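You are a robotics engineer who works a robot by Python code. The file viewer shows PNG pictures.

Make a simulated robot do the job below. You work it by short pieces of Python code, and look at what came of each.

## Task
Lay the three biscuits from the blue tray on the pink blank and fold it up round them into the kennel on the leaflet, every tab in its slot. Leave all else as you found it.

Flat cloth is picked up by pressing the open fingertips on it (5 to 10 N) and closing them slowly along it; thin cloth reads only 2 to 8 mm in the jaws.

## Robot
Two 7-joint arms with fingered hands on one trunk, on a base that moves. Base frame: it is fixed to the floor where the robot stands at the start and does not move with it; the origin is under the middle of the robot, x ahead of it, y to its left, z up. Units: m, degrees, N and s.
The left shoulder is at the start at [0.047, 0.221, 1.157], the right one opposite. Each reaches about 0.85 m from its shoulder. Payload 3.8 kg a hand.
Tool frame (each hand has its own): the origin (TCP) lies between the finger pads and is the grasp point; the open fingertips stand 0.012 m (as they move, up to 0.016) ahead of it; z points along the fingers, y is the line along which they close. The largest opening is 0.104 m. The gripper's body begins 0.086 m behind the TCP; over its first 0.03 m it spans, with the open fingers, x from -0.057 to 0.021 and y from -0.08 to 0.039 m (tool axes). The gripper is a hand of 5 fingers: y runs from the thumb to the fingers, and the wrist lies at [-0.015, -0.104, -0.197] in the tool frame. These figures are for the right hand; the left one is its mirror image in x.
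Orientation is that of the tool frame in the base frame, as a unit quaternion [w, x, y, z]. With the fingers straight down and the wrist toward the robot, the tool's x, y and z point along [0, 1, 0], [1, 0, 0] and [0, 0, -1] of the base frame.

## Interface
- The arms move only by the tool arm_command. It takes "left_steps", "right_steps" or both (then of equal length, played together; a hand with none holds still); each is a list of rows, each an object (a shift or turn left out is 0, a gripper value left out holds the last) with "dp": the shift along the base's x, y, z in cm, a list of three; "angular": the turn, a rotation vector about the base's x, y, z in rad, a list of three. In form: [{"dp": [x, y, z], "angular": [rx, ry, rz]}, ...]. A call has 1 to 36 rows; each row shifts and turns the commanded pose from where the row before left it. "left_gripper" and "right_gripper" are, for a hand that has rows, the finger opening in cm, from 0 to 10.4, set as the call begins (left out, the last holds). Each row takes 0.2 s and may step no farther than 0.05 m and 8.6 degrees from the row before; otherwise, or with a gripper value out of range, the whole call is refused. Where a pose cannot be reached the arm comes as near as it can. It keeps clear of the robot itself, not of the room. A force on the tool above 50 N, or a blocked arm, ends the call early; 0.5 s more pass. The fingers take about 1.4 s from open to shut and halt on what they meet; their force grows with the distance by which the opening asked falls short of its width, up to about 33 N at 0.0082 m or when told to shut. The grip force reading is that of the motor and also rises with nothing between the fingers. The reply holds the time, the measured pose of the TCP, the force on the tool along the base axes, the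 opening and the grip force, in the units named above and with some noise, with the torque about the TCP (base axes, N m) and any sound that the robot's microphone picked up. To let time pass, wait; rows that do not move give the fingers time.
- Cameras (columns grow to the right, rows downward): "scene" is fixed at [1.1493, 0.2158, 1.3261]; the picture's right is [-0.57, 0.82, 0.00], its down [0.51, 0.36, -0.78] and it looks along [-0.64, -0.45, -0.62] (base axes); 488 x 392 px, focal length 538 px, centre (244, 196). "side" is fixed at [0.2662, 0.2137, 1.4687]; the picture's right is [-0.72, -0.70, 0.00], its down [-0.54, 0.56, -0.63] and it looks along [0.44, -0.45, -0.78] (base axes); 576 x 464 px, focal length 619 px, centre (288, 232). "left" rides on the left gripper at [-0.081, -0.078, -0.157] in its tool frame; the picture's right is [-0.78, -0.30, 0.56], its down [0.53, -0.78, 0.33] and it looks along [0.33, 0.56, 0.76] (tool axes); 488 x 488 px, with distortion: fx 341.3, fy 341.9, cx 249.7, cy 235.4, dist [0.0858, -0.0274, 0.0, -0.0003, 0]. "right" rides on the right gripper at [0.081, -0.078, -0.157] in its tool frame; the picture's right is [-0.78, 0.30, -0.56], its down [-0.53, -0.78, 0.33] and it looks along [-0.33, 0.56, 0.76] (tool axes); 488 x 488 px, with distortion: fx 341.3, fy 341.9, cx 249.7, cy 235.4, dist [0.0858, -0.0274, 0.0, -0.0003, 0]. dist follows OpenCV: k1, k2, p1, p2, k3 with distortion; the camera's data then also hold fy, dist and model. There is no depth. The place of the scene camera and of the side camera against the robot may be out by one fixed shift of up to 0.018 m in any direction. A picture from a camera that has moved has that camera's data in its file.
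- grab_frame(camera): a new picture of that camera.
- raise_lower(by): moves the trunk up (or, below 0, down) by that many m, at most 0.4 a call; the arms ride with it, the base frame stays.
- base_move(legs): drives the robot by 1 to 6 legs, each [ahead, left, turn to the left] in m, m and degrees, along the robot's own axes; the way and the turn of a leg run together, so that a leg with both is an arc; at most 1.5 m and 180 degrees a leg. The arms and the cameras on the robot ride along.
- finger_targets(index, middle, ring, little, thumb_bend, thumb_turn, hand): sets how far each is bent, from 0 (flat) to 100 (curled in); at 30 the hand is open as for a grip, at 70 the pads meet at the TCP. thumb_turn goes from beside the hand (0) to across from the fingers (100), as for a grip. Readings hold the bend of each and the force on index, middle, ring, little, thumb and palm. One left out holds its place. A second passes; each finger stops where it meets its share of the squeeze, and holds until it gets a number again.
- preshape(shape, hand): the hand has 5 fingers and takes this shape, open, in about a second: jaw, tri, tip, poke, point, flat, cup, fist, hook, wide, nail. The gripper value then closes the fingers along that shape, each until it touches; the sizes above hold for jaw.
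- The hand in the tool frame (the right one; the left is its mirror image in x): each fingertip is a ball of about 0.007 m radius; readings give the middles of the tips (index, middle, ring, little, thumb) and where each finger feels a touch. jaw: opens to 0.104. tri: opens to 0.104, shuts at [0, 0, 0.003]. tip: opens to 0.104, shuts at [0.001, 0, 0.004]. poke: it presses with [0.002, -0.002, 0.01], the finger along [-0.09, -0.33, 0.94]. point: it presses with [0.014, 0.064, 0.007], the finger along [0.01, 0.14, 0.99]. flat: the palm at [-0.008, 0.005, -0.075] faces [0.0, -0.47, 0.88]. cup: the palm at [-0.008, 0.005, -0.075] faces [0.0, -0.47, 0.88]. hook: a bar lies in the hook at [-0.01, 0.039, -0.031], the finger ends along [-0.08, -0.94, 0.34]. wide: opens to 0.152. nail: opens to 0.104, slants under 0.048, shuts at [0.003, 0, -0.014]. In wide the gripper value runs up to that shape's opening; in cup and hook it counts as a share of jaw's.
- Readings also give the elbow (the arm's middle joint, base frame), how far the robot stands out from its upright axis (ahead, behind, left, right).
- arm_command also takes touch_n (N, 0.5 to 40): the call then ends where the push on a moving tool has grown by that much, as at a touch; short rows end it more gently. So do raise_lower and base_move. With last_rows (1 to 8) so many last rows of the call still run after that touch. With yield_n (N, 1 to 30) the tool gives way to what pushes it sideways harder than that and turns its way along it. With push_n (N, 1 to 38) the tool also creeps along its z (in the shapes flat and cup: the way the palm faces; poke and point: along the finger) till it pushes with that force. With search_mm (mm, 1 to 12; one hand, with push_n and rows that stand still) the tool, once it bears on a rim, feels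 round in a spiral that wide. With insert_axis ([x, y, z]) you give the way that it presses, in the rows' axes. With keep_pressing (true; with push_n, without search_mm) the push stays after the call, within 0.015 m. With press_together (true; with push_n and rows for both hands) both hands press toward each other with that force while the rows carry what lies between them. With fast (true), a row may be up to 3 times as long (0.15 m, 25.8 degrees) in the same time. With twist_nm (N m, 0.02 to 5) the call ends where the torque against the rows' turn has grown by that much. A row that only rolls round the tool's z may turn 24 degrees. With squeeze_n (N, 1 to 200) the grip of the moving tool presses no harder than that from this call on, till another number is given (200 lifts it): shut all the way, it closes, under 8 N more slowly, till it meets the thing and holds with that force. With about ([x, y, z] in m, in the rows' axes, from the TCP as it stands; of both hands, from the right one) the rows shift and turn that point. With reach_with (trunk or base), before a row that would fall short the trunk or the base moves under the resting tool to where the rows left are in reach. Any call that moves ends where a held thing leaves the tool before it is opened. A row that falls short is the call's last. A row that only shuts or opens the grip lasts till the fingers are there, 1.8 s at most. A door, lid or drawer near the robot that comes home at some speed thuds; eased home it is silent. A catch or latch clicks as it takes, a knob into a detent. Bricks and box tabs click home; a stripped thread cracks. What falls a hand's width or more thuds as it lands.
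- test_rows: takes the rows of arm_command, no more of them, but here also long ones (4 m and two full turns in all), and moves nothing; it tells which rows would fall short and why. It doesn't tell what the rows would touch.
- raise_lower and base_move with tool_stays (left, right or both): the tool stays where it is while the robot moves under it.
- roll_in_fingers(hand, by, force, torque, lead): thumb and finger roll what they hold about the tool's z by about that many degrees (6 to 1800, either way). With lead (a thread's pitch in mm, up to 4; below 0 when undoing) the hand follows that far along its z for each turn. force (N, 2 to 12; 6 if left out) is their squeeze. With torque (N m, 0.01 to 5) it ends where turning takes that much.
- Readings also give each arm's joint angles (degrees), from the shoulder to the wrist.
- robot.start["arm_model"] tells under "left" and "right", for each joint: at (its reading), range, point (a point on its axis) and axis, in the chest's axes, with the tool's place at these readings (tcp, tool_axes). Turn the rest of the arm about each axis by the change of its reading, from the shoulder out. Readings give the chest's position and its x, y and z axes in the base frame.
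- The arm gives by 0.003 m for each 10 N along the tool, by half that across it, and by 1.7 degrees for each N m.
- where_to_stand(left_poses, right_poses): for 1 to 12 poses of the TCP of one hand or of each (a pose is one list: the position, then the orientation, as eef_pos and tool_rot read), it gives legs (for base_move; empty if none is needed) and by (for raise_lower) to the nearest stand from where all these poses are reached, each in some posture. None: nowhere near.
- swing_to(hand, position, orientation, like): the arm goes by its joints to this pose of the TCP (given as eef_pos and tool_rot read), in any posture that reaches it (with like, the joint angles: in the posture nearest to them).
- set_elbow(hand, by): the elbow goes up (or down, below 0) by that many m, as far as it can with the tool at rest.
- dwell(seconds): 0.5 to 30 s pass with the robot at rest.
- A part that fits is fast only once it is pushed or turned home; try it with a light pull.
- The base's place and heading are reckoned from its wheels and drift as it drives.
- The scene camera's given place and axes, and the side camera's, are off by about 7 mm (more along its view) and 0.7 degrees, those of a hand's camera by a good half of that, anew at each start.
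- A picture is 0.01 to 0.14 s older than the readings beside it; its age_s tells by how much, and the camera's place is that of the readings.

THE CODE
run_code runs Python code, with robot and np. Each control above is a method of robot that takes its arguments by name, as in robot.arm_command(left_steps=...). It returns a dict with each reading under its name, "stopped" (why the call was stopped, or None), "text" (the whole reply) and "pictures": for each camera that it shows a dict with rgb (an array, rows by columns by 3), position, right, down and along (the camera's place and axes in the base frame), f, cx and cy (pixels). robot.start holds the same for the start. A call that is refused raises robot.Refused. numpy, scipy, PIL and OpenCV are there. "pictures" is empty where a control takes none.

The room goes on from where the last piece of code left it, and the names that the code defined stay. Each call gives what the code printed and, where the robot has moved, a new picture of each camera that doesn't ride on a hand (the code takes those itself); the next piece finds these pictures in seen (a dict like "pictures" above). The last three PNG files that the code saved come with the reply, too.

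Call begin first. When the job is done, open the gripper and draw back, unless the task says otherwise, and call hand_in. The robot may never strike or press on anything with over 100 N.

Request:
begin()

```text
The code runs in /workdir/runs/start0.
time: 0.0
left_eef_pos: [0.467, 0.1428, 0.8873]
left_tool_rot: [0.0, 0.707, 0.707, 0.0]
left_force: [0.5, 0.5, -0.1]
left_ft_torque: [-0.03, 0.0, -0.02]
left_grip_width: 0.1034
left_grasp_force: 0.0
left_shape: jaw
left_bend: [30.0, 30.0, 30.0, 30.0, 30.0, 97.0]
left_finger forces: [0.0, 0.0, 0.0, 0.1, 0.1, 0.0]
left_fingertips: [[-0.006, 0.0577, 0.0026], [0.0107, 0.0588, 0.004], [0.0279, 0.0602, 0.0003], [0.0431, 0.0566, -0.02], [0.0003, -0.0584, 0.0014]]
left_joint angles: [19.6, 13.9, -17.8, 127.5, 4.6, -99.6, 22.7]
left_elbow: [0.1343, 0.2828, 0.8824]
right_eef_pos: [0.3995, -0.2195, 0.9058]
right_tool_rot: [0.0, 0.707, 0.707, 0.0]
right_force: [-0.6, 0.3, 0.0]
right_ft_torque: [0.02, -0.01, -0.02]
right_grip_width: 0.1038
right_grasp_force: 0.1
right_shape: jaw
right_bend: [30.0, 30.0, 30.0, 30.0, 30.0, 97.0]
right_finger forces: [0.0, 0.0, 0.0, 0.0, 0.0, 0.0]
right_fingertips: [[0.0063, 0.0583, 0.0036], [-0.0111, 0.0589, 0.0045], [-0.0274, 0.0583, -0.0003], [-0.0435, 0.0566, -0.0193], [-0.0003, -0.0588, 0.0016]]
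right_joint angles: [5.7, 24.4, -1.7, 143.2, 17.9, -100.8, 20.7]
right_elbow: [0.0683, -0.3404, 0.8905]
trunk travel left (down, up): [-0.234, 0.222]
robot x, y, heading: [0.0013, 0.0012, 0.0]
stands out: [0.543, 0.316, 0.342, 0.408]
chest position: [0.0078, -0.0006, 1.162]
chest axes: [[0.9915, 0.0, -0.1303], [0.0, 1.0, 0.0], [0.1303, 0.0, 0.9915]]
at 0 s; pictures: scene, side
```

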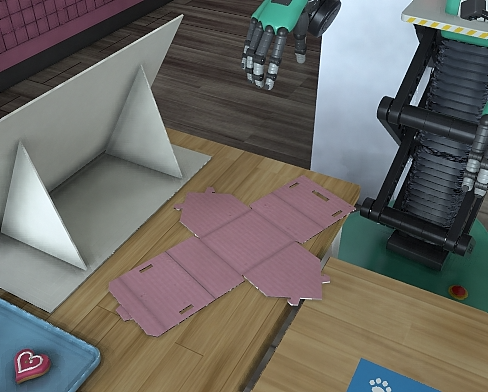

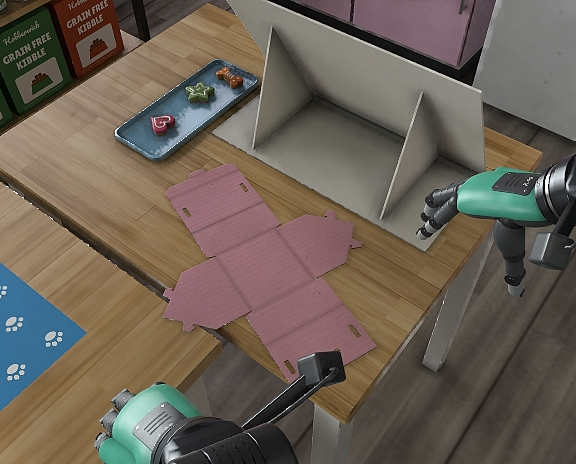

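```python
from PIL import Image
import cv2, json
print(robot.start.keys())
print(json.dumps(robot.start['arm_model'],default=str)[:3000])
def save(p,name,s=2,crop=None):
    im=Image.fromarray(np.asarray(p['rgb']).astype(np.uint8))
    if crop: im=im.crop(crop)
    im=im.resize((int(im.width*s),int(im.height*s)),Image.LANCZOS)
    im.save(name)
r=robot.grab_frame(camera='left'); print(r.keys()); L=r['pictures']['left']; print({k:v for k,v in L.items() if k!='rgb'})
r=robot.grab_frame(camera='right'); R=r['pictures']['right']
save(L,'l.png');save(R,'r.png')
save(robot.start['pictures']['side'],'s.png',4,(130,130,400,410))
```

```text
dict_keys(['stopped', 'text', 'time', 'left_eef_pos', 'left_tool_rot', 'left_force', 'left_ft_torque', 'left_grip_width', 'left_grasp_force', 'left_shape', 'left_bend', 'left_finger forces', 'left_fingertips', 'left_joint angles', 'left_elbow', 'right_eef_pos', 'right_tool_rot', 'right_force', 'right_ft_torque', 'right_grip_width', 'right_grasp_force', 'right_shape', 'right_bend', 'right_finger forces', 'right_fingertips', 'right_joint angles', 'right_elbow', 'trunk travel left (down, up)', 'robot x, y, heading', 'stands out', 'chest position', 'chest axes', 'pictures', 'arm_model'])
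{"left": {"at": [19.58, 13.86, -17.77, 127.55, 4.57, -99.57, 22.72], "range": [[-66.0, 170.0], [-23.0, 147.0], [-147.0, 147.0], [2.0, 144.0], [-164.0, 164.0], [-115.0, 115.0], [-172.0, 172.0]], "point": [[0.0398, 0.1521, 0.0002], [0.0398, 0.2211, 0.0002], [0.0683, 0.2421, -0.0799], [0.1621, 0.2823, -0.2595], [0.2422, 0.2426, -0.1971], [0.3609, 0.1577, -0.0285], [0.3995, 0.1577, -0.0677]], "axis": [[0.0, -1.0, 0.0], [0.9421, 0.0, 0.3353], [-0.3255, -0.2395, 0.9147], [-0.211, -0.9246, -0.3172], [-0.5324, 0.3809, -0.756], [-0.2756, -0.9224, -0.2706], [-0.7007, 0.0001, 0.7135]], "slides": [false, false, false, false, false, false, false], "tcp": [0.4902, 0.1427, -0.2104], "tool_axes": [[0.0001, 1.0, -0.0001], [0.9915, -0.0001, 0.1302], [0.1302, -0.0001, -0.9915]]}, "right": {"at": [5.67, 24.36, -1.73, 143.19, 17.92, -100.8, 20.66], "range": [[-66.0, 170.0], [-23.0, 147.0], [-147.0, 147.0], [2.0, 144.0], [-164.0, 164.0], [-115.0, 115.0], [-172.0, 172.0]], "point": [[0.0398, -0.1521, 0.0002], [0.0398, -0.2211, 0.0002], [0.0477, -0.2572, -0.0792], [0.0956, -0.3407, -0.2619], [0.1758, -0.311, -0.1943], [0.2928, -0.2337, -0.0209], [0.3313, -0.2337, -0.0601]], "axis": [[0.0, -1.0, 0.0], [-0.9951, 0.0, -0.099], [0.0902, -0.4124, -0.9065], [-0.0108, -0.9106, 0.4132], [0.5244, 0.3467, 0.7777], [0.2517, -0.9357, 0.2473], [0.7008, 0.0, -0.7134]], "slides": [false, false, false, false, false, false, false], "tcp": [0.422, -0.2187, -0.2028], "tool_axes": [[0.0, 1.0, -0.0001], [0.9915, 0.0, 0.1303], [0.1303, -0.0001, -0.9915]]}}
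dict_keys(['stopped', 'text', 'taken', 'pictures'])
{'position': array([0.389 , 0.0615, 1.0445]), 'right': array([-0.2975, -0.7761, -0.556 ]), 'down': array([-0.7763,  0.5356, -0.3323]), 'along': array([ 0.5557,  0.3327, -0.7619]), 'f': 341.3, 'cx': 249.7, 'cy': 235.4, 'fy': 341.9, 'dist': array([ 0.0858, -0.0274,  0.    , -0.0003,  0.    ]), 'model': 'radial', 'age_s': 0.017}
at 0 s; pictures: l.png, r.png, s.png
```

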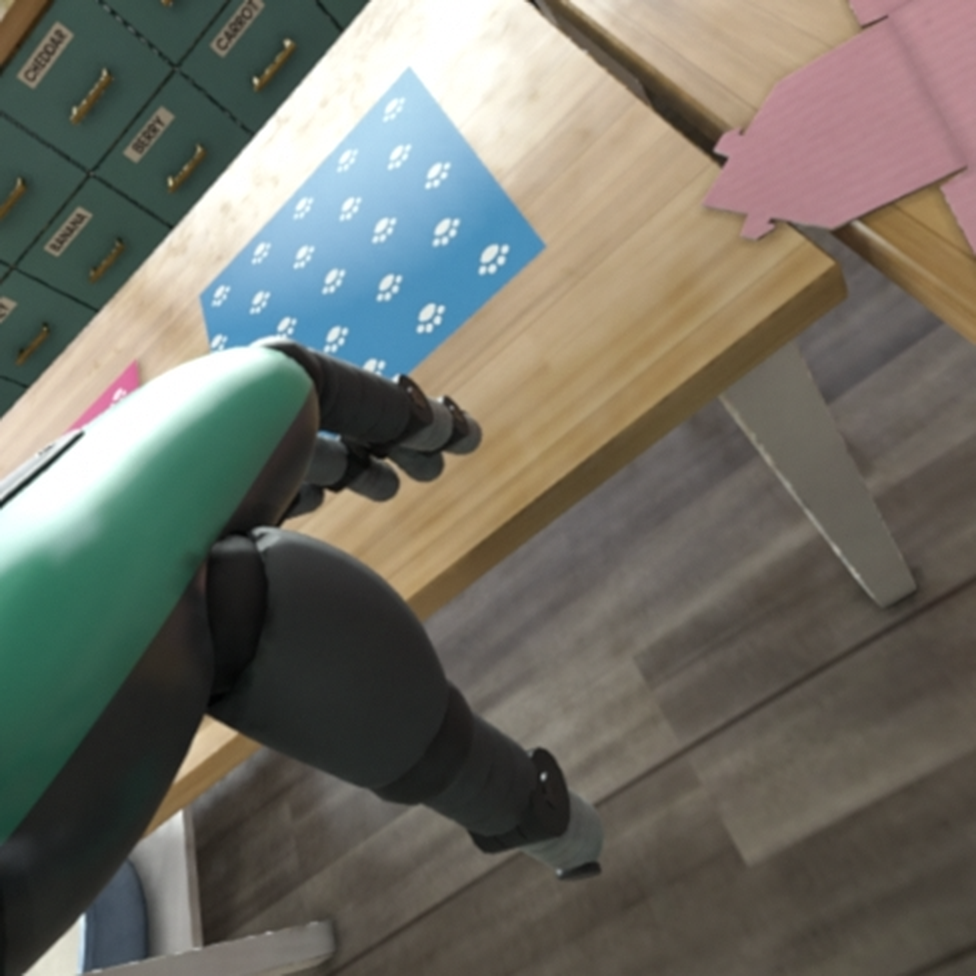

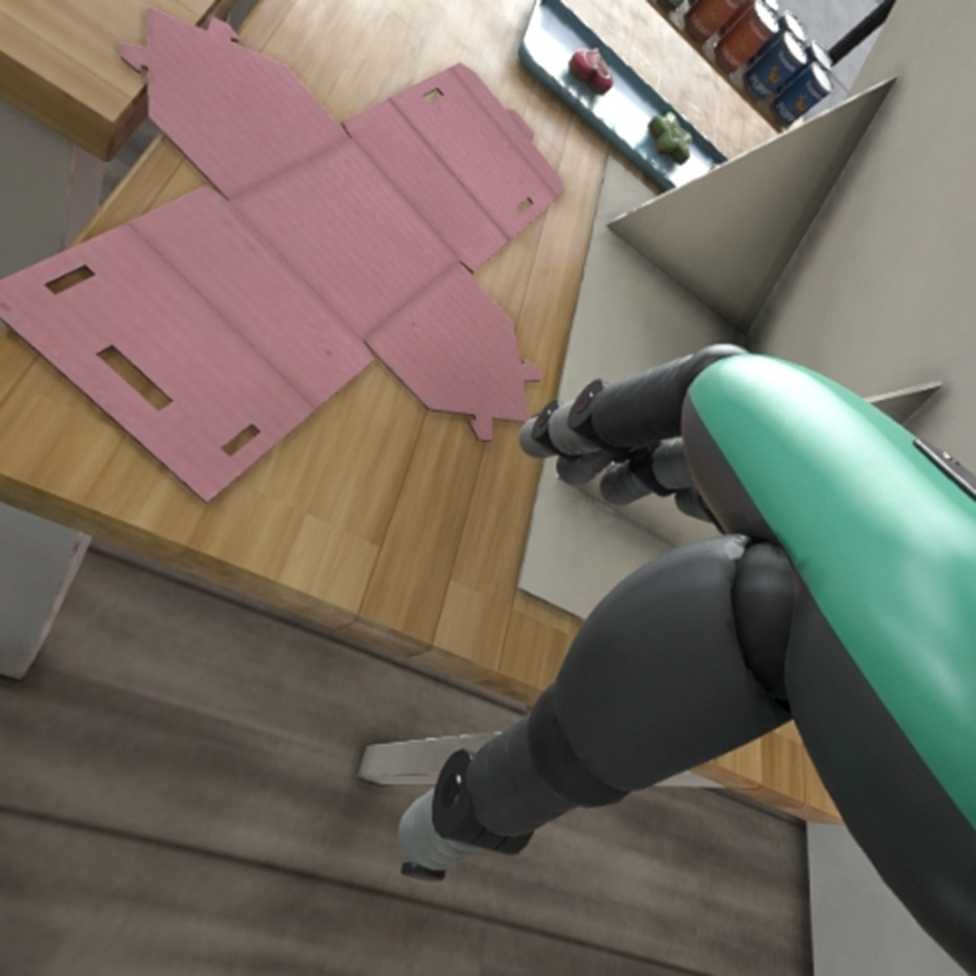

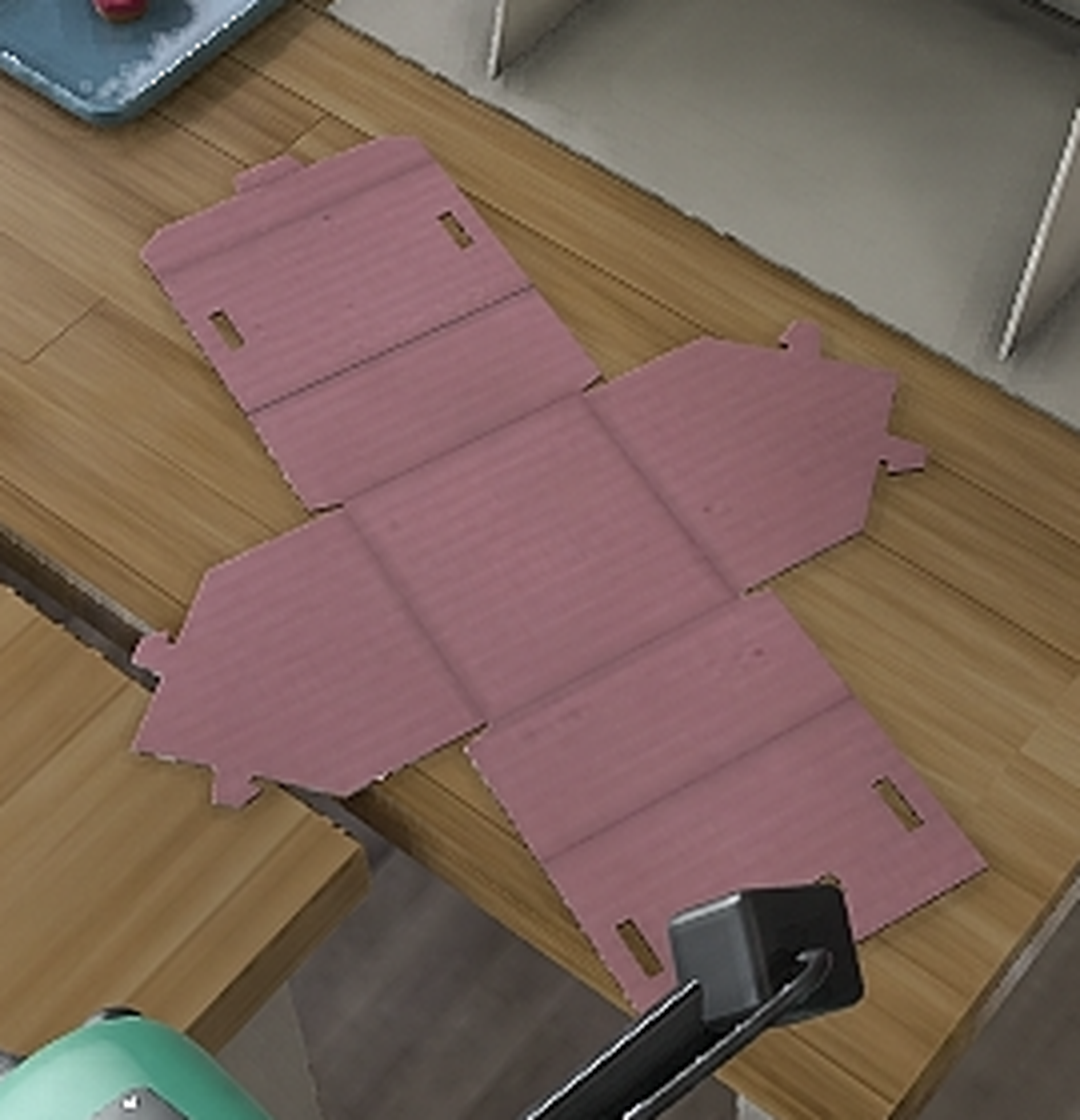

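```python
from scipy.spatial.transform import Rotation as Rot
import time
np.set_printoptions(precision=4,suppress=True,linewidth=160)
def ray(p,u,v):
    fx=p['f'];fy=p.get('fy',fx)
    if 'dist' in p:
        K=np.array([[fx,0,p['cx']],[0,fy,p['cy']],[0,0,1.]])
        x,y=cv2.undistortPoints(np.array([[[u,v]]],float),K,np.array(p['dist'],float))[0,0]
    else: x,y=(u-p['cx'])/fx,(v-p['cy'])/fy
    d=np.array(p['along'])+x*np.array(p['right'])+y*np.array(p['down'])
    return np.array(p['position'],float),d/np.linalg.norm(d)
def onz(p,u,v,z):
    o,d=ray(p,u,v); return o+d*(z-o[2])/d[2]
def proj(p,X):
    X=np.asarray(X,float)-np.array(p['position'])
    z=X@np.array(p['along']);x=X@np.array(p['right'])/z;y=X@np.array(p['down'])/z
    if 'dist' in p:
        k1,k2,p1,p2,k3=p['dist'];r2=x*x+y*y
        f=1+k1*r2+k2*r2*r2+k3*r2**3
        x,y=x*f+2*p1*x*y+p2*(r2+2*x*x),y*f+p1*(r2+2*y*y)+2*p2*x*y
    return np.stack([p['f']*x+p['cx'],p.get('fy',p['f'])*y+p['cy']],-1)
def tri(obs):
    A=np.zeros((3,3));b=np.zeros(3);rs=[]
    for p,u,v in obs:
        o,d=ray(p,u,v);M=np.eye(3)-np.outer(d,d);A+=M;b+=M@o;rs.append((o,M))
    X=np.linalg.solve(A,b)
    return X,np.array([np.linalg.norm(M@(X-o)) for o,M in rs])
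S0=robot.start['pictures']['side'];C0=robot.start['pictures']['scene']
R0=R;L0=L
def sc(x,y): return (130+x/4-0.375,130+y/4-0.375)
pts={'near-right corner':[(S0,*sc(988,868)),(R0,208/2,502/2),(C0,306,174)],
'left apex':[(S0,*sc(132,749)),(R0,151/2,8/2),(L0,704/2,205/2),(C0,323,299)],
'right apex':[(S0,*sc(897,373)),(R0,527/2,421/2)],
'floor nr':[(S0,*sc(742,594)),(R0,366/2,341/2),(C0,251,208)],
'floor nl':[(S0,*sc(487,723)),(R0,229/2,199/2),(L0,966/2,167/2),(C0,297,240)],
'stand corner':[(S0,485,90),(C0,183,14)],
'stand base':[(S0,428,252),(R0,518/2,586/2),(C0,212,156)],
'heart':[(S0,163,122),(R0,592/2,68/2),(C0,31,362)],
}
for k,o in pts.items(): print(k,*tri(o))
```

```text
near-right corner [ 0.448  -0.1432  0.7546] [0.0073 0.0065 0.0052]
left apex [0.6828 0.0202 0.7446] [0.0104 0.0059 0.0059 0.0046]
right apex [ 0.6214 -0.2968  0.726 ] [0.0063 0.0063]
floor nr [ 0.5793 -0.169   0.7502] [0.0073 0.0065 0.002 ]
floor nl [ 0.6031 -0.0679  0.7476] [0.0107 0.0062 0.0075 0.0042]
stand corner [ 0.5043 -0.3539  1.0184] [0.0025 0.0025]
stand base [ 0.495  -0.3136  0.752 ] [0.0058 0.0057 0.0004]
heart [ 0.9826 -0.2201  0.7562] [0.0098 0.0087 0.0029]
at 0 s; pictures: none, as the robot has not moved
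```

```python
def ortho(p,z,xr,yr,res=0.001,name=None,grid=0.05):
    xs=np.arange(xr[1],xr[0],-res);ys=np.arange(yr[1],yr[0],-res)
    X,Y=np.meshgrid(xs,ys,indexing='ij')
    P=np.stack([X,Y,np.full_like(X,z)],-1)
    uv=proj(p,P).astype(np.float32)
    dd=(P-np.array(p['position']));zz=dd@np.array(p['along'])
    bad=(zz<0.02)|(zz/np.linalg.norm(dd,axis=-1)<0.65)
    uv[bad]=-10
    im=cv2.remap(np.asarray(p['rgb']).astype(np.uint8),uv[...,0],uv[...,1],cv2.INTER_CUBIC)
    im=np.ascontiguousarray(im)
    if grid:
        for x in np.arange(np.ceil(xr[0]/grid)*grid,xr[1],grid):
            r=int(round((xr[1]-x)/res));cv2.line(im,(0,r),(12,r),(255,255,0),1);cv2.putText(im,'%.2f'%x,(14,r+4),0,0.4,(255,255,0),1)
            for y in np.arange(np.ceil(yr[0]/grid)*grid,yr[1],grid):
                c=int(round((yr[1]-y)/res));cv2.drawMarker(im,(c,r),(0,255,255),cv2.MARKER_CROSS,5,1)
        for y in np.arange(np.ceil(yr[0]/grid)*grid,yr[1],grid):
            c=int(round((yr[1]-y)/res));cv2.putText(im,'%.2f'%y,(c-16,12),0,0.35,(255,255,0),1)
    if name: Image.fromarray(im).save(name)
    return im
ortho(S0,0.75,(0.3,1.3),(-0.7,0.3),0.001,'o1.png');
ortho(C0,0.75,(0.3,1.3),(-0.7,0.3),0.001,'o2.png');
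ortho(R0,0.75,(0.3,1.3),(-0.7,0.3),0.001,'o3.png');
print(tri([(S0,313,97),(C0,104,151)]))
print(tri([(S0,438,157),(C0,104,151)]))
print(tri([(S0,421,92),(C0,141,65)]))
print(tri([(S0,274,26),(C0,21,141),(R0,895/2,77/2)]))
```

```text
(array([ 0.7364, -0.319 ,  0.8977]), array([0.0037, 0.0037]))
(array([ 0.6036, -0.4868,  0.7568]), array([0.0002, 0.0002]))
(array([ 0.5935, -0.3693,  0.9596]), array([0.0011, 0.0011]))
(array([ 0.8384, -0.3487,  0.95  ]), array([0.007 , 0.0038, 0.0082]))
at 0 s; pictures: o1.png, o2.png, o3.png
```

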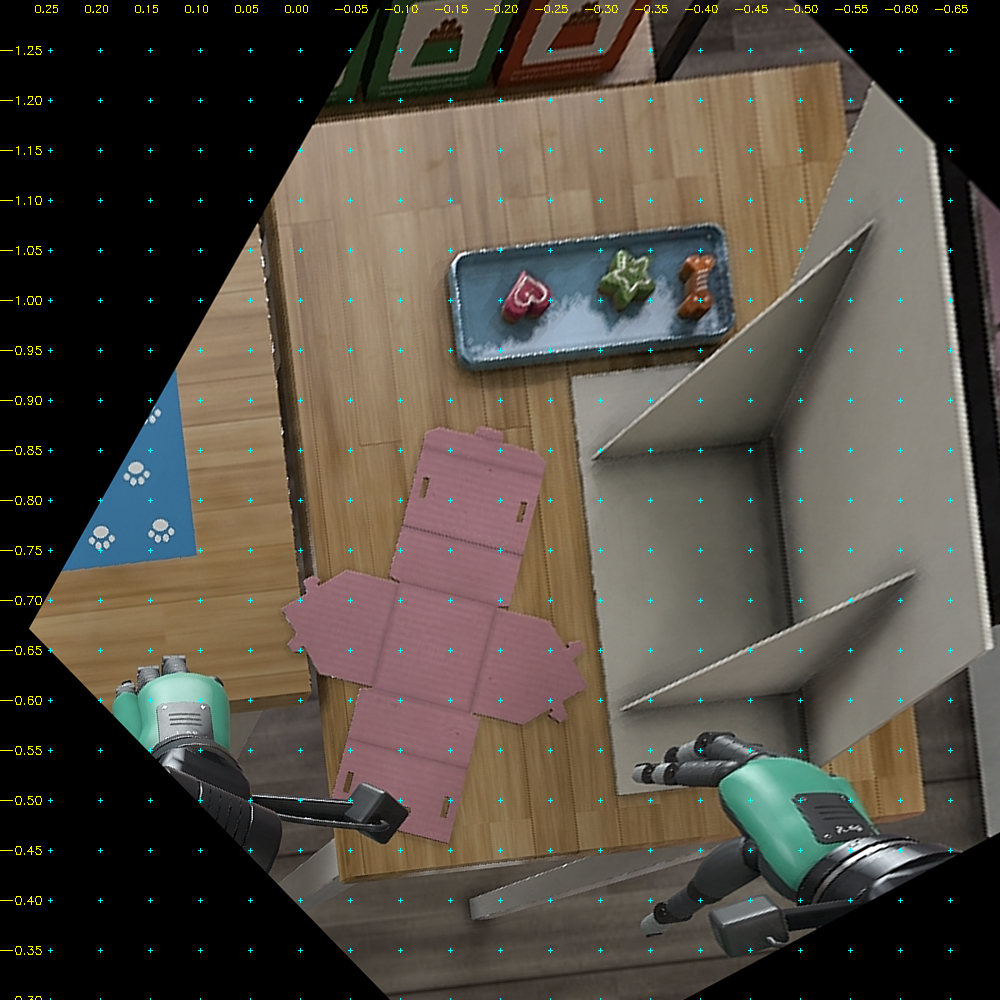

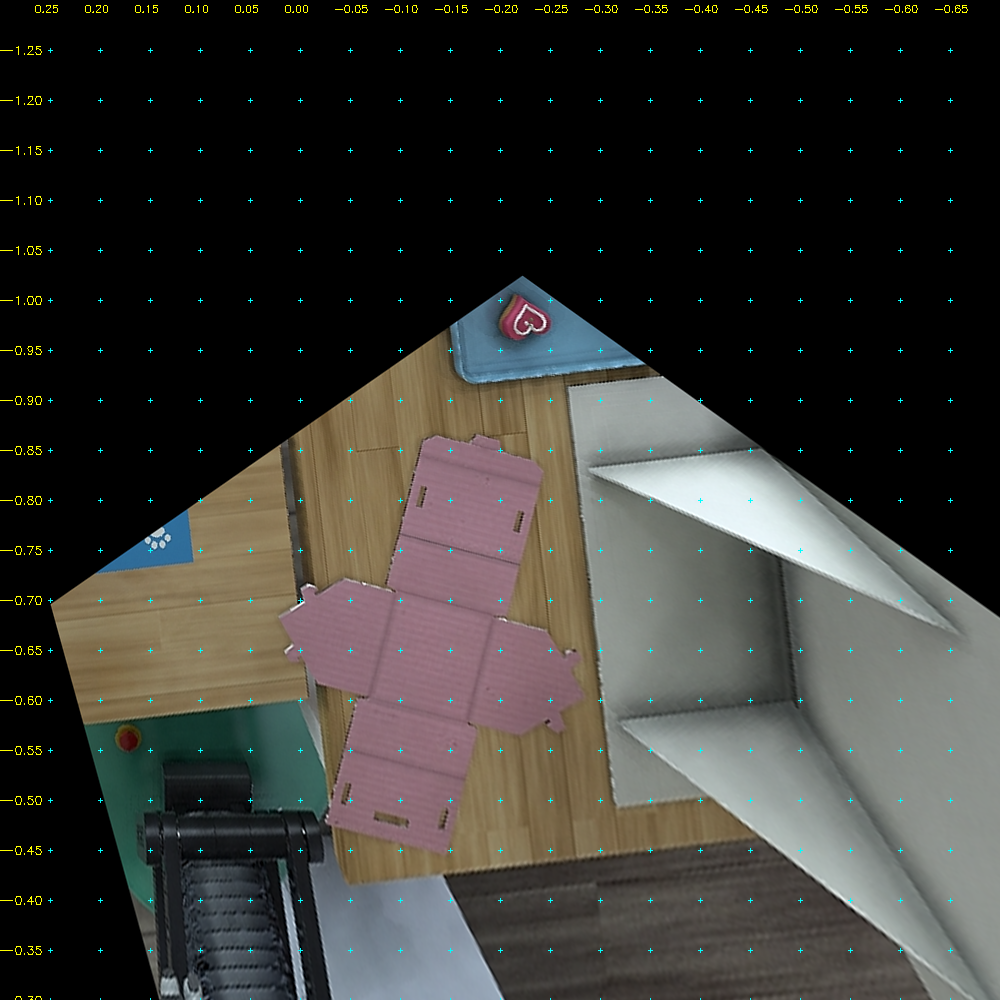

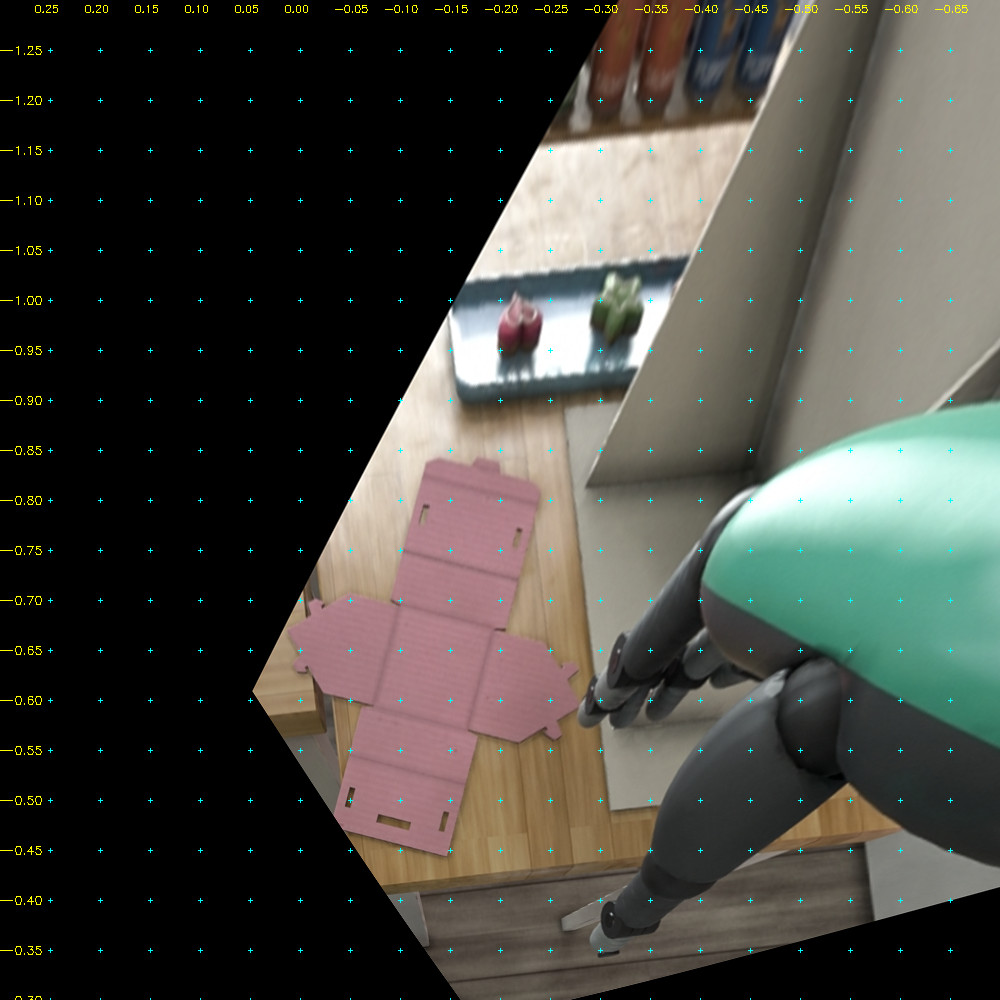

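```python
ST={'r':robot.start}
def upd(r):
    if 'left_eef_pos' in r: ST['r']=r
    return r
def q2R(q): return Rot.from_quat([q[1],q[2],q[3],q[0]]).as_matrix()
def R2q(R):
    q=Rot.from_matrix(R).as_quat(); return [float(q[3]),float(q[0]),float(q[1]),float(q[2])]
def pose(h):
    r=ST['r'];return np.array(r[h+'_eef_pos'],float),q2R(r[h+'_tool_rot'])
def rows_to(p0,R0_,p1,R1,step=0.04,ang=7.5,n=None):
    rv=Rot.from_matrix(R1@R0_.T).as_rotvec();d=np.asarray(p1)-p0
    if n is None: n=int(max(1,np.ceil(np.linalg.norm(d)/step),np.ceil(np.degrees(np.linalg.norm(rv))/ang)))
    return [{'dp':[float(x) for x in d/n*100],'angular':[float(x) for x in rv/n]} for _ in range(n)]
def show(r,hs=('left','right')):
    if r.get('stopped'): print('STOPPED:',r['stopped'])
    for h in hs:
        print(h,'pos',r[h+'_eef_pos'],'F',r[h+'_force'],'w',r[h+'_grip_width'],'gf',r[h+'_grasp_force'],'ff',r[h+'_finger forces'],'q',r[h+'_joint angles'])
    for line in r['text'].split('\n'):
        k=line.split(':')[0]
        if k not in r and not line.startswith('at '): print('  >',line)
        elif 'sound' in k: print('  >',line)
def go(h,p=None,R=None,step=0.04,ang=7.5,grip=None,n=None,quiet=False,**kw):
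    p0,R0_=pose(h)
    if p is None:p=p0
    if R is None:R=R0_
    rows=rows_to(p0,R0_,np.array(p,float),R,step,ang,n)
    while rows:
        a={h+'_steps':rows[:36]};rows=rows[36:]
        if grip is not None:a[h+'_gripper']=grip
        r=upd(robot.arm_command(**a,**kw))
        if r.get('stopped'):break
    if not quiet: show(r,(h,))
    return r
def test(h,p,R):
    p0,R0_=pose(h)
    rows=rows_to(p0,R0_,np.array(p,float),R,0.08,15)
    r=robot.test_rows(**{h+'_steps':rows});print(r['text']);return r
def cam(c): return robot.grab_frame(camera=c)['pictures'][c]
def Rz(a): return Rot.from_euler('z',a,degrees=True).as_matrix()
def Ry(a): return Rot.from_euler('y',a,degrees=True).as_matrix()
def Rx(a): return Rot.from_euler('x',a,degrees=True).as_matrix()
RD=np.array([[0,1,0],[1,0,0],[0,0,-1.]])
CAM={}
for h,p in (('left',L0),('right',R0)):
    t,Rt=pose(h)
    CAM[h]=(Rt.T@(p['position']-t),Rt.T@np.stack([p['right'],p['down'],p['along']],1))
    print(CAM[h])
Rr=Rz(-70)@Ry(-25)@RD
test('right',[0.30,-0.45,1.10],Rr)
```

```text
(array([-0.0813, -0.078 , -0.1572]), array([[-0.7761,  0.5356,  0.3327],
       [-0.2975, -0.7763,  0.5557],
       [ 0.556 ,  0.3323,  0.7619]]))
(array([ 0.0821, -0.0777, -0.1559]), array([[-0.776 , -0.5349, -0.3341],
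       [ 0.2959, -0.7767,  0.5561],
       [-0.557 ,  0.3327,  0.761 ]]))
right hand would fall short: row 1, 2, 3, 4, 5 (row 1: joint 4 at its end (1 is at the shoulder); short by 0.057 m and 13.0 degrees; the last pose is in reach with the trunk moved by -0.15 m; with reach_with the robot looks for a place from which the rows are in reach)
right fingertips at the last pose, as now bent (base frame): [[0.324, -0.498, 1.122], [0.309, -0.505, 1.121], [0.292, -0.509, 1.125], [0.275, -0.505, 1.141], [0.282, -0.4, 1.073]]
at 0 s; pictures: scene, side
```

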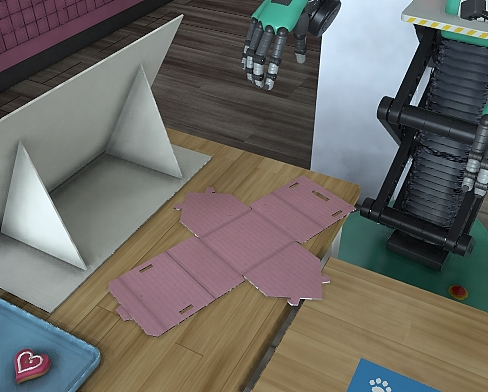

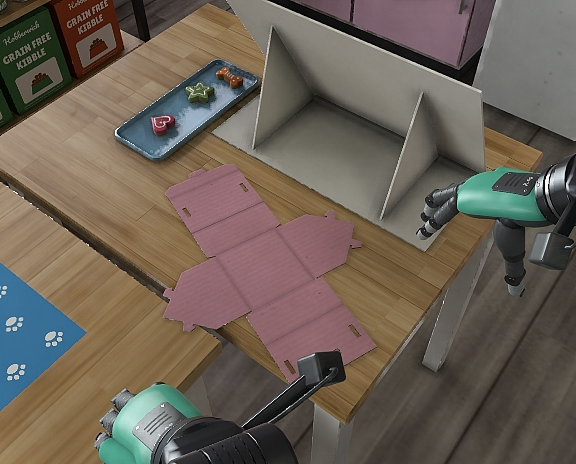

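```python
from scipy.optimize import least_squares
AM=robot.start['arm_model']
def chest():
    r=ST['r'];return np.array(r['chest position']),np.array(r['chest axes']).T
def fk(h,q,ch=None,full=False):
    m=AM[h];cp,cR=ch if ch else chest()
    R_=np.eye(3);t=np.zeros(3);pts=[]
    for i in range(7):
        a=np.array(m['axis'][i]);a=a/np.linalg.norm(a);pt=np.array(m['point'][i])
        pts.append(cp+cR@(R_@pt+t))
        Ri=Rot.from_rotvec(a*np.radians(q[i]-m['at'][i])).as_matrix()
        t=R_@(pt-Ri@pt)+t;R_=R_@Ri
    p=cp+cR@(R_@np.array(m['tcp'])+t);Ro=cR@R_@np.array(m['tool_axes']).T
    return (p,Ro,np.array(pts)) if full else (p,Ro)
print(fk('right',ST['r']['right_joint angles'],full=True),pose('right'))
def ik(h,p,R,q0=None,ch=None,margin=3):
    rg=np.array(AM[h]['range']);lo=rg[:,0]+margin;hi=rg[:,1]-margin
    q0=np.clip(np.array(q0 if q0 is not None else ST['r'][h+'_joint angles'],float),lo+.1,hi-.1)
    def f(q):
        a,b=fk(h,q,ch);return np.r_[(a-p)*100,Rot.from_matrix(b@R.T).as_rotvec()*30,(q-q0)*0.0005]
    s=least_squares(f,q0,bounds=(lo,hi),max_nfev=80)
    e=f(s.x);return s.x,np.linalg.norm(e[:3])/100,np.degrees(np.linalg.norm(e[3:6])/30)
for uv in [(478,103),(575,140),(470,68),(350,28)]: print(uv,onz(S0,*uv,0))
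for uv in [(0,88),(165,0),(313,170)]: print(uv,onz(C0,*uv,0))
for uv in [(0,135),(150,62)]: print(uv,onz(S0,*uv,0))
```

```text
(array([ 0.4   , -0.2197,  0.9063]), array([[ 0.0012,  1.    ,  0.001 ],
       [ 1.    , -0.0012, -0.0006],
       [-0.0006,  0.001 , -1.    ]]), array([[ 0.0473, -0.1527,  1.157 ],
       [ 0.0473, -0.2217,  1.157 ],
       [ 0.0448, -0.2579,  1.0773],
       [ 0.0686, -0.3415,  0.89  ],
       [ 0.1569, -0.3118,  0.9466],
       [ 0.2954, -0.2344,  1.1034],
       [ 0.3285, -0.2345,  1.0595]])) (array([ 0.3995, -0.2195,  0.9058]), array([[ 0.,  1.,  0.],
       [ 1.,  0.,  0.],
       [ 0.,  0., -1.]]))
(478, 103) [ 1.0236 -1.5675  0.    ]
(575, 140) [ 0.6703 -1.6329  0.    ]
(470, 68) [ 1.1642 -1.726   0.    ]
(350, 28) [ 1.6782 -1.6084  0.    ]
(0, 88) [-0.2275 -2.3103  0.    ]
(165, 0) [-1.7565 -2.5061  0.    ]
(313, 170) [-0.5231 -0.5956  0.    ]
(0, 135) [ 2.1269 -0.251   0.    ]
(150, 62) [ 2.0888 -0.8801  0.    ]
at 0 s; pictures: none, as the robot has not moved
```

```python
def lookpose(h,cpos,target,roll,uv=(0,0)):
    # camera at cpos, target seen at normalised offset uv; roll about view ray (0: picture upright)
    a=np.array(target,float)-cpos;a/=np.linalg.norm(a)
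    up=np.array([0,0,1.]) if abs(a[2])<0.98 else np.array([1.,0,0])
    r=np.cross(a,up);r/=np.linalg.norm(r);d=np.cross(a,r)
    Rc=np.stack([r,d,a],1)@Rz(roll)
    v=np.array([uv[0],uv[1],1.]);v/=np.linalg.norm(v)
    ax=np.cross(v,[0,0,1.]);s=np.linalg.norm(ax)
    if s>1e-6: Rc=Rc@Rot.from_rotvec(ax/s*np.arcsin(s)).as_matrix()
    off,Rt=CAM[h];R=Rc@Rt.T
    u,_,vt=np.linalg.svd(R);R=u@vt
    return np.array(cpos)-R@off,R
tgt=np.array([0.70,-0.42,0.89])
for cp in ([0.55,-0.70,1.15],[0.5,-0.68,1.15],[0.6,-0.72,1.12],[0.45,-0.68,1.12]):
  for roll in range(-180,180,30):
    p,R=lookpose('right',np.array(cp),tgt,roll,(-0.2,-0.25))
    q,e1,e2=ik('right',p,R)
    if e1<0.005: print(cp,roll,p,'z',R[:,2],q.round(0),fk('right',q,full=True)[2][[3,5]].ravel().round(2))
```

```text
[0.55, -0.7, 1.15] -180 [ 0.6056 -0.5218  1.1026] z [ 0.7902  0.6081 -0.0759] [  85.   43.   16.   28.   48. -112.  129.] [ 0.26 -0.43  1.14  0.47 -0.66  1.22]
[0.55, -0.7, 1.15] 150 [ 0.5663 -0.521   1.0808] z [0.5544 0.8317 0.0289] [  73.   49.    9.   34.   68. -112.  100.] [ 0.23 -0.45  1.11  0.45 -0.68  1.18]
[0.5, -0.68, 1.15] -180 [ 0.5844 -0.5127  1.1055] z [ 0.8795  0.4719 -0.0616] [  61.   41.   25.   61.   62. -112.  150.] [ 0.23 -0.42  1.05  0.43 -0.63  1.22]
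[0.5, -0.68, 1.15] 90 [ 0.5058 -0.5421  1.0157] z [ 0.1043  0.9838 -0.146 ] [  66.   49.   28.   31.   54. -112.   34.] [ 0.22 -0.45  1.08  0.41 -0.72  1.11]
[0.5, -0.68, 1.15] 120 [ 0.5172 -0.516   1.0506] z [0.3986 0.917  0.0136] [  48.   46.   30.   58.   71. -112.   82.] [ 0.19 -0.44  1.03  0.39 -0.68  1.14]
[0.5, -0.68, 1.15] 150 [ 0.5459 -0.5052  1.0834] z [0.6824 0.7297 0.0445] [  50.   43.   30.   66.   69. -112.  119.] [ 0.2  -0.43  1.03  0.4  -0.65  1.18]
[0.45, -0.68, 1.12] -180 [ 0.5547 -0.5204  1.0946] z [0.9271 0.3735 0.0319] [  8. 102.  -9.  75. -19.  59. -44.] [ 0.08 -0.51  1.21  0.38 -0.63  1.19]
[0.45, -0.68, 1.12] -120 [ 0.6135 -0.5839  1.0867] z [ 0.8739 -0.0327 -0.485 ] [  85.   50.   -5.   28.   70.  -97. -158.] [ 0.24 -0.44  1.14  0.46 -0.67  1.23]
[0.45, -0.68, 1.12] 60 [ 0.4873 -0.5672  0.9685] z [ 0.0046  0.9463 -0.3232] [  71.   55.   14.   11.   66. -102.   -4.] [ 0.2  -0.47  1.11  0.38 -0.74  1.06]
[0.45, -0.68, 1.12] 90 [ 0.4801 -0.5341  0.998 ] z [ 0.219   0.9739 -0.0589] [  43.   42.   44.   55.   65. -112.   45.] [ 0.18 -0.43  1.    0.36 -0.7   1.07]
[0.45, -0.68, 1.12] 120 [ 0.4916 -0.5121  1.0355] z [0.4925 0.863  0.1128] [  37.   37.   46.   72.   70. -112.   87.] [ 0.17 -0.41  0.97  0.34 -0.66  1.1 ]
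[0.45, -0.68, 1.12] 150 [ 0.519  -0.5071  1.0708] z [0.7516 0.6432 0.1461] [  41.   35.   44.   79.   68. -112.  124.] [ 0.19 -0.41  0.98  0.35 -0.64  1.15]
at 0 s; pictures: none, as the robot has not moved
```

```python
nrm=np.array([-0.09,-0.87,0.49])
out=[]
for cp in ([0.5,-0.62,1.25],[0.45,-0.65,1.2],[0.55,-0.62,1.22],[0.45,-0.62,1.25],[0.5,-0.66,1.2]):
  for roll in range(-180,180,30):
   for uv in [(-0.3,-0.2),(-0.2,0.0),(0,-0.3)]:
    p,R=lookpose('right',np.array(cp),tgt,roll,uv)
    q,e1,e2=ik('right',p,R,margin=8)
    if e1<0.002 and e2<0.5:
        ang=np.degrees(Rot.from_matrix(R@RD.T).magnitude())
        out.append((ang,cp,roll,uv,p,R,q))
out.sort(key=lambda t:t[0])
for o in out[:15]: print(round(o[0]),o[1:4],o[4],o[5][:,2],o[6].round(0))
```

```text
41 ([0.45, -0.62, 1.25], 30, (-0.3, -0.2)) [ 0.4944 -0.5974  1.064 ] [-0.0579  0.6285 -0.7756] [  80.   53.   14.   33.   45. -107.  -12.]
47 ([0.45, -0.62, 1.25], 30, (-0.2, 0.0)) [ 0.5266 -0.5771  1.0786] [ 0.073   0.7116 -0.6988] [  78.   50.   22.   34.   49. -104.  -12.]
54 ([0.45, -0.62, 1.25], 30, (0, -0.3)) [ 0.4665 -0.5501  1.0713] [-0.2495  0.7621 -0.5974] [  93.   65.  -55.   26.  110. -107.   -8.]
63 ([0.5, -0.62, 1.25], 60, (-0.3, -0.2)) [ 0.5055 -0.5653  1.0655] [-0.0358  0.7905 -0.6114] [  75.   57.   -3.   39.   63. -107.   20.]
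65 ([0.5, -0.62, 1.25], 60, (-0.2, 0.0)) [ 0.5448 -0.558   1.0733] [ 0.1283  0.8164 -0.5631] [  72.   46.   23.   42.   46. -104.   17.]
68 ([0.45, -0.62, 1.25], 60, (-0.3, -0.2)) [ 0.4702 -0.5592  1.0684] [ 0.08    0.8123 -0.5778] [  47.   60.   19.   62.   72. -107.   34.]
68 ([0.45, -0.65, 1.2], 60, (-0.3, -0.2)) [ 0.4797 -0.5754  1.025 ] [ 0.0658  0.8545 -0.5153] [  53.   54.   25.   48.   63. -107.   19.]
70 ([0.45, -0.62, 1.25], 60, (-0.2, 0.0)) [ 0.5097 -0.5566  1.0782] [ 0.2435  0.8179 -0.5213] [  54.   45.   35.   64.   53. -107.   28.]
71 ([0.45, -0.65, 1.2], 60, (-0.2, 0.0)) [ 0.518  -0.5709  1.0381] [ 0.2236  0.8669 -0.4456] [  55.   46.   37.   50.   56. -102.   17.]
74 ([0.5, -0.62, 1.25], 60, (0, -0.3)) [ 0.4961 -0.5156  1.0882] [-0.1305  0.9214 -0.366 ] [  77.   63.  -27.   37.  100. -107.   26.]
78 ([0.45, -0.62, 1.25], 60, (0, -0.3)) [ 0.4653 -0.5097  1.0929] [-0.0113  0.9435 -0.3312] [  44.   62.   15.   61.   94. -107.   40.]
78 ([0.45, -0.65, 1.2], 60, (0, -0.3)) [ 0.4693 -0.5282  1.0521] [-0.0533  0.9616 -0.269 ] [  49.   60.   10.   46.   96. -107.   25.]
85 ([0.55, -0.62, 1.22], 90, (-0.2, 0.0)) [ 0.5712 -0.5327  1.0497] [ 0.2336  0.866  -0.4422] [  69.   41.   24.   47.   40. -105.   42.]
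85 ([0.55, -0.62, 1.22], 90, (-0.3, -0.2)) [ 0.5308 -0.5283  1.0518] [ 0.0627  0.892  -0.4477] [  72.   56.   -9.   41.   70. -107.   47.]
90 ([0.5, -0.66, 1.2], 90, (-0.3, -0.2)) [ 0.5002 -0.5498  1.0421] [ 0.1438  0.9302 -0.3377] [  57.   58.    9.   47.   75. -107.   48.]
at 0 s; pictures: none, as the robot has not moved
```

```python
r=go('right',[0.44,-0.22,0.96])
r=go('right',[0.46,-0.24,1.12])
o=out[1]
r=go('right',[0.46,-0.56,1.12],o[5])
r=go('right',o[4],o[5])
P=cam('right');save(P,'r.png',2.4)
```

```text
right pos [0.439, -0.2186, 0.9584] F [0.1, -0.5, 1.1] w 0.1038 gf 0.0 ff [0.0, 0.1, 0.1, 0.1, 0.1, 0.1] q [22.8, 23.5, -3.8, 136.3, 21.6, -110.2, 20.6]
right pos [0.4611, -0.2401, 1.12] F [0.9, -0.3, -0.2] w 0.1038 gf 0.1 ff [0.1, 0.1, 0.1, 0.1, 0.1, 0.0] q [64.1, 47.0, -18.2, 122.4, 57.4, -115.7, 39.4]
right pos [0.4574, -0.5613, 1.1228] F [0.0, 1.2, -0.3] w 0.1038 gf 0.0 ff [0.1, 0.0, 0.0, 0.0, 0.0, 0.1] q [45.1, 69.5, 14.4, 60.3, 94.9, -98.5, 6.0]
right pos [0.5264, -0.5769, 1.0771] F [0.2, -0.9, 0.3] w 0.1038 gf 0.0 ff [0.0, 0.0, 0.0, 0.0, 0.1, 0.1] q [75.9, 59.8, -7.9, 33.2, 81.7, -95.3, -8.6]
at 6 s; pictures: scene, side, r.png
```

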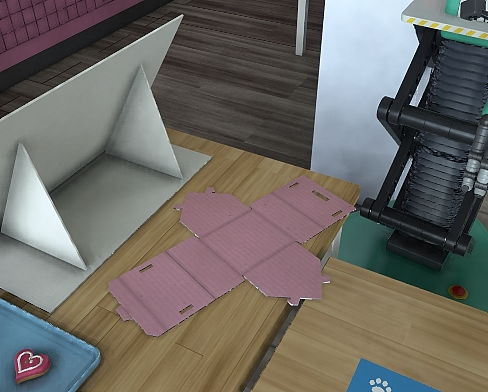

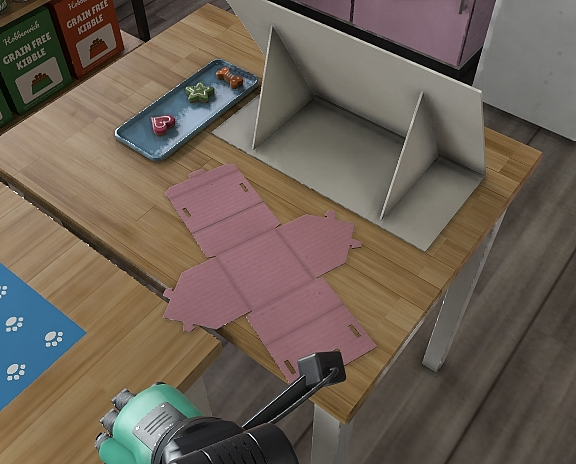

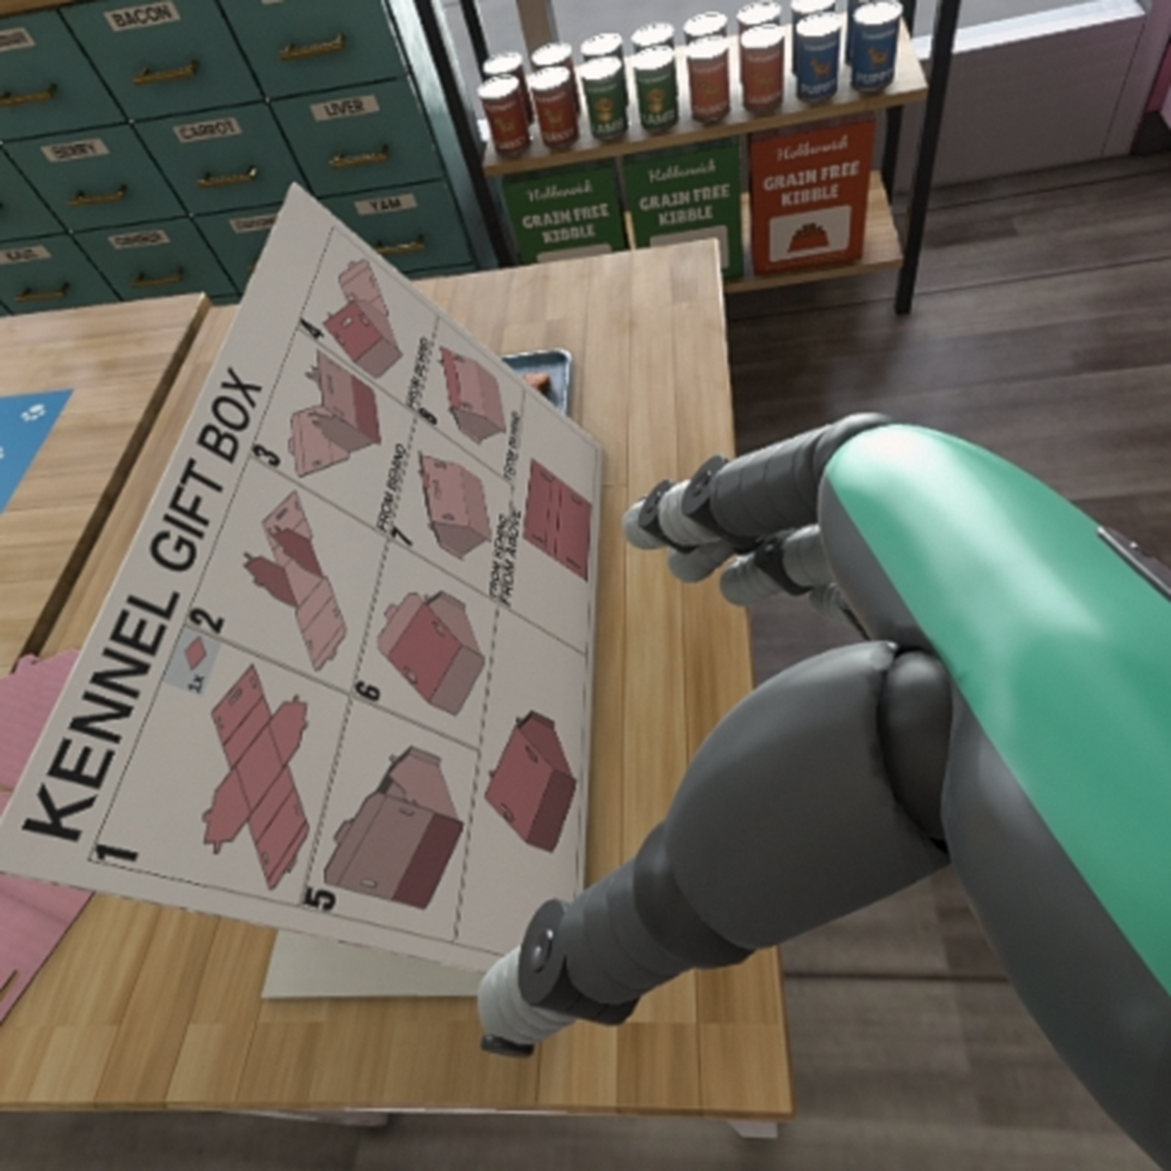

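```python
P1=P
A,_=tri([(P1,297/2.4,182/2.4),(C0,-40,135)]) if False else (None,None)
# plane from known points
b0=onz(P1,600/2.4,445/2.4,0.752); b1=onz(P1,583/2.4,880/2.4,0.752)
t0=onz(P1,297/2.4,182/2.4,1.018); t1=onz(P1,-8/2.4,868/2.4,1.018)
print(b0,b1,t0,t1)
def planeview(p,o,ex,ey,w,h,res,name=None):
    U,V=np.meshgrid(np.arange(0,w,res),np.arange(0,h,res))
    X=o+U[...,None]*ex+V[...,None]*ey
    uv=proj(p,X).astype(np.float32)
    im=cv2.remap(np.asarray(p['rgb']).astype(np.uint8),uv[...,0],uv[...,1],cv2.INTER_CUBIC)
    if name: Image.fromarray(im).save(name)
    return im
ex=(t0-t1)/np.linalg.norm(t0-t1);ey=b0-t0;ey-=ex*(ey@ex);Hh=np.linalg.norm(ey);ey/=Hh
LF=(t1,ex,ey,np.linalg.norm(t0-t1),Hh)
planeview(P1,*LF,0.0003,'leaf.png');print(LF)
```

```text
[ 0.9206 -0.4624  0.752 ] [ 0.5694 -0.5035  0.752 ] [ 0.8787 -0.336   1.018 ] [ 0.4931 -0.3812  1.018 ]
(array([ 0.4931, -0.3812,  1.018 ]), array([0.9932, 0.1166, 0.    ]), array([ 0.0513, -0.4373, -0.8979]), np.float64(0.3882736885531283), np.float64(0.29625653792019796))
at 6 s; pictures: leaf.png
```

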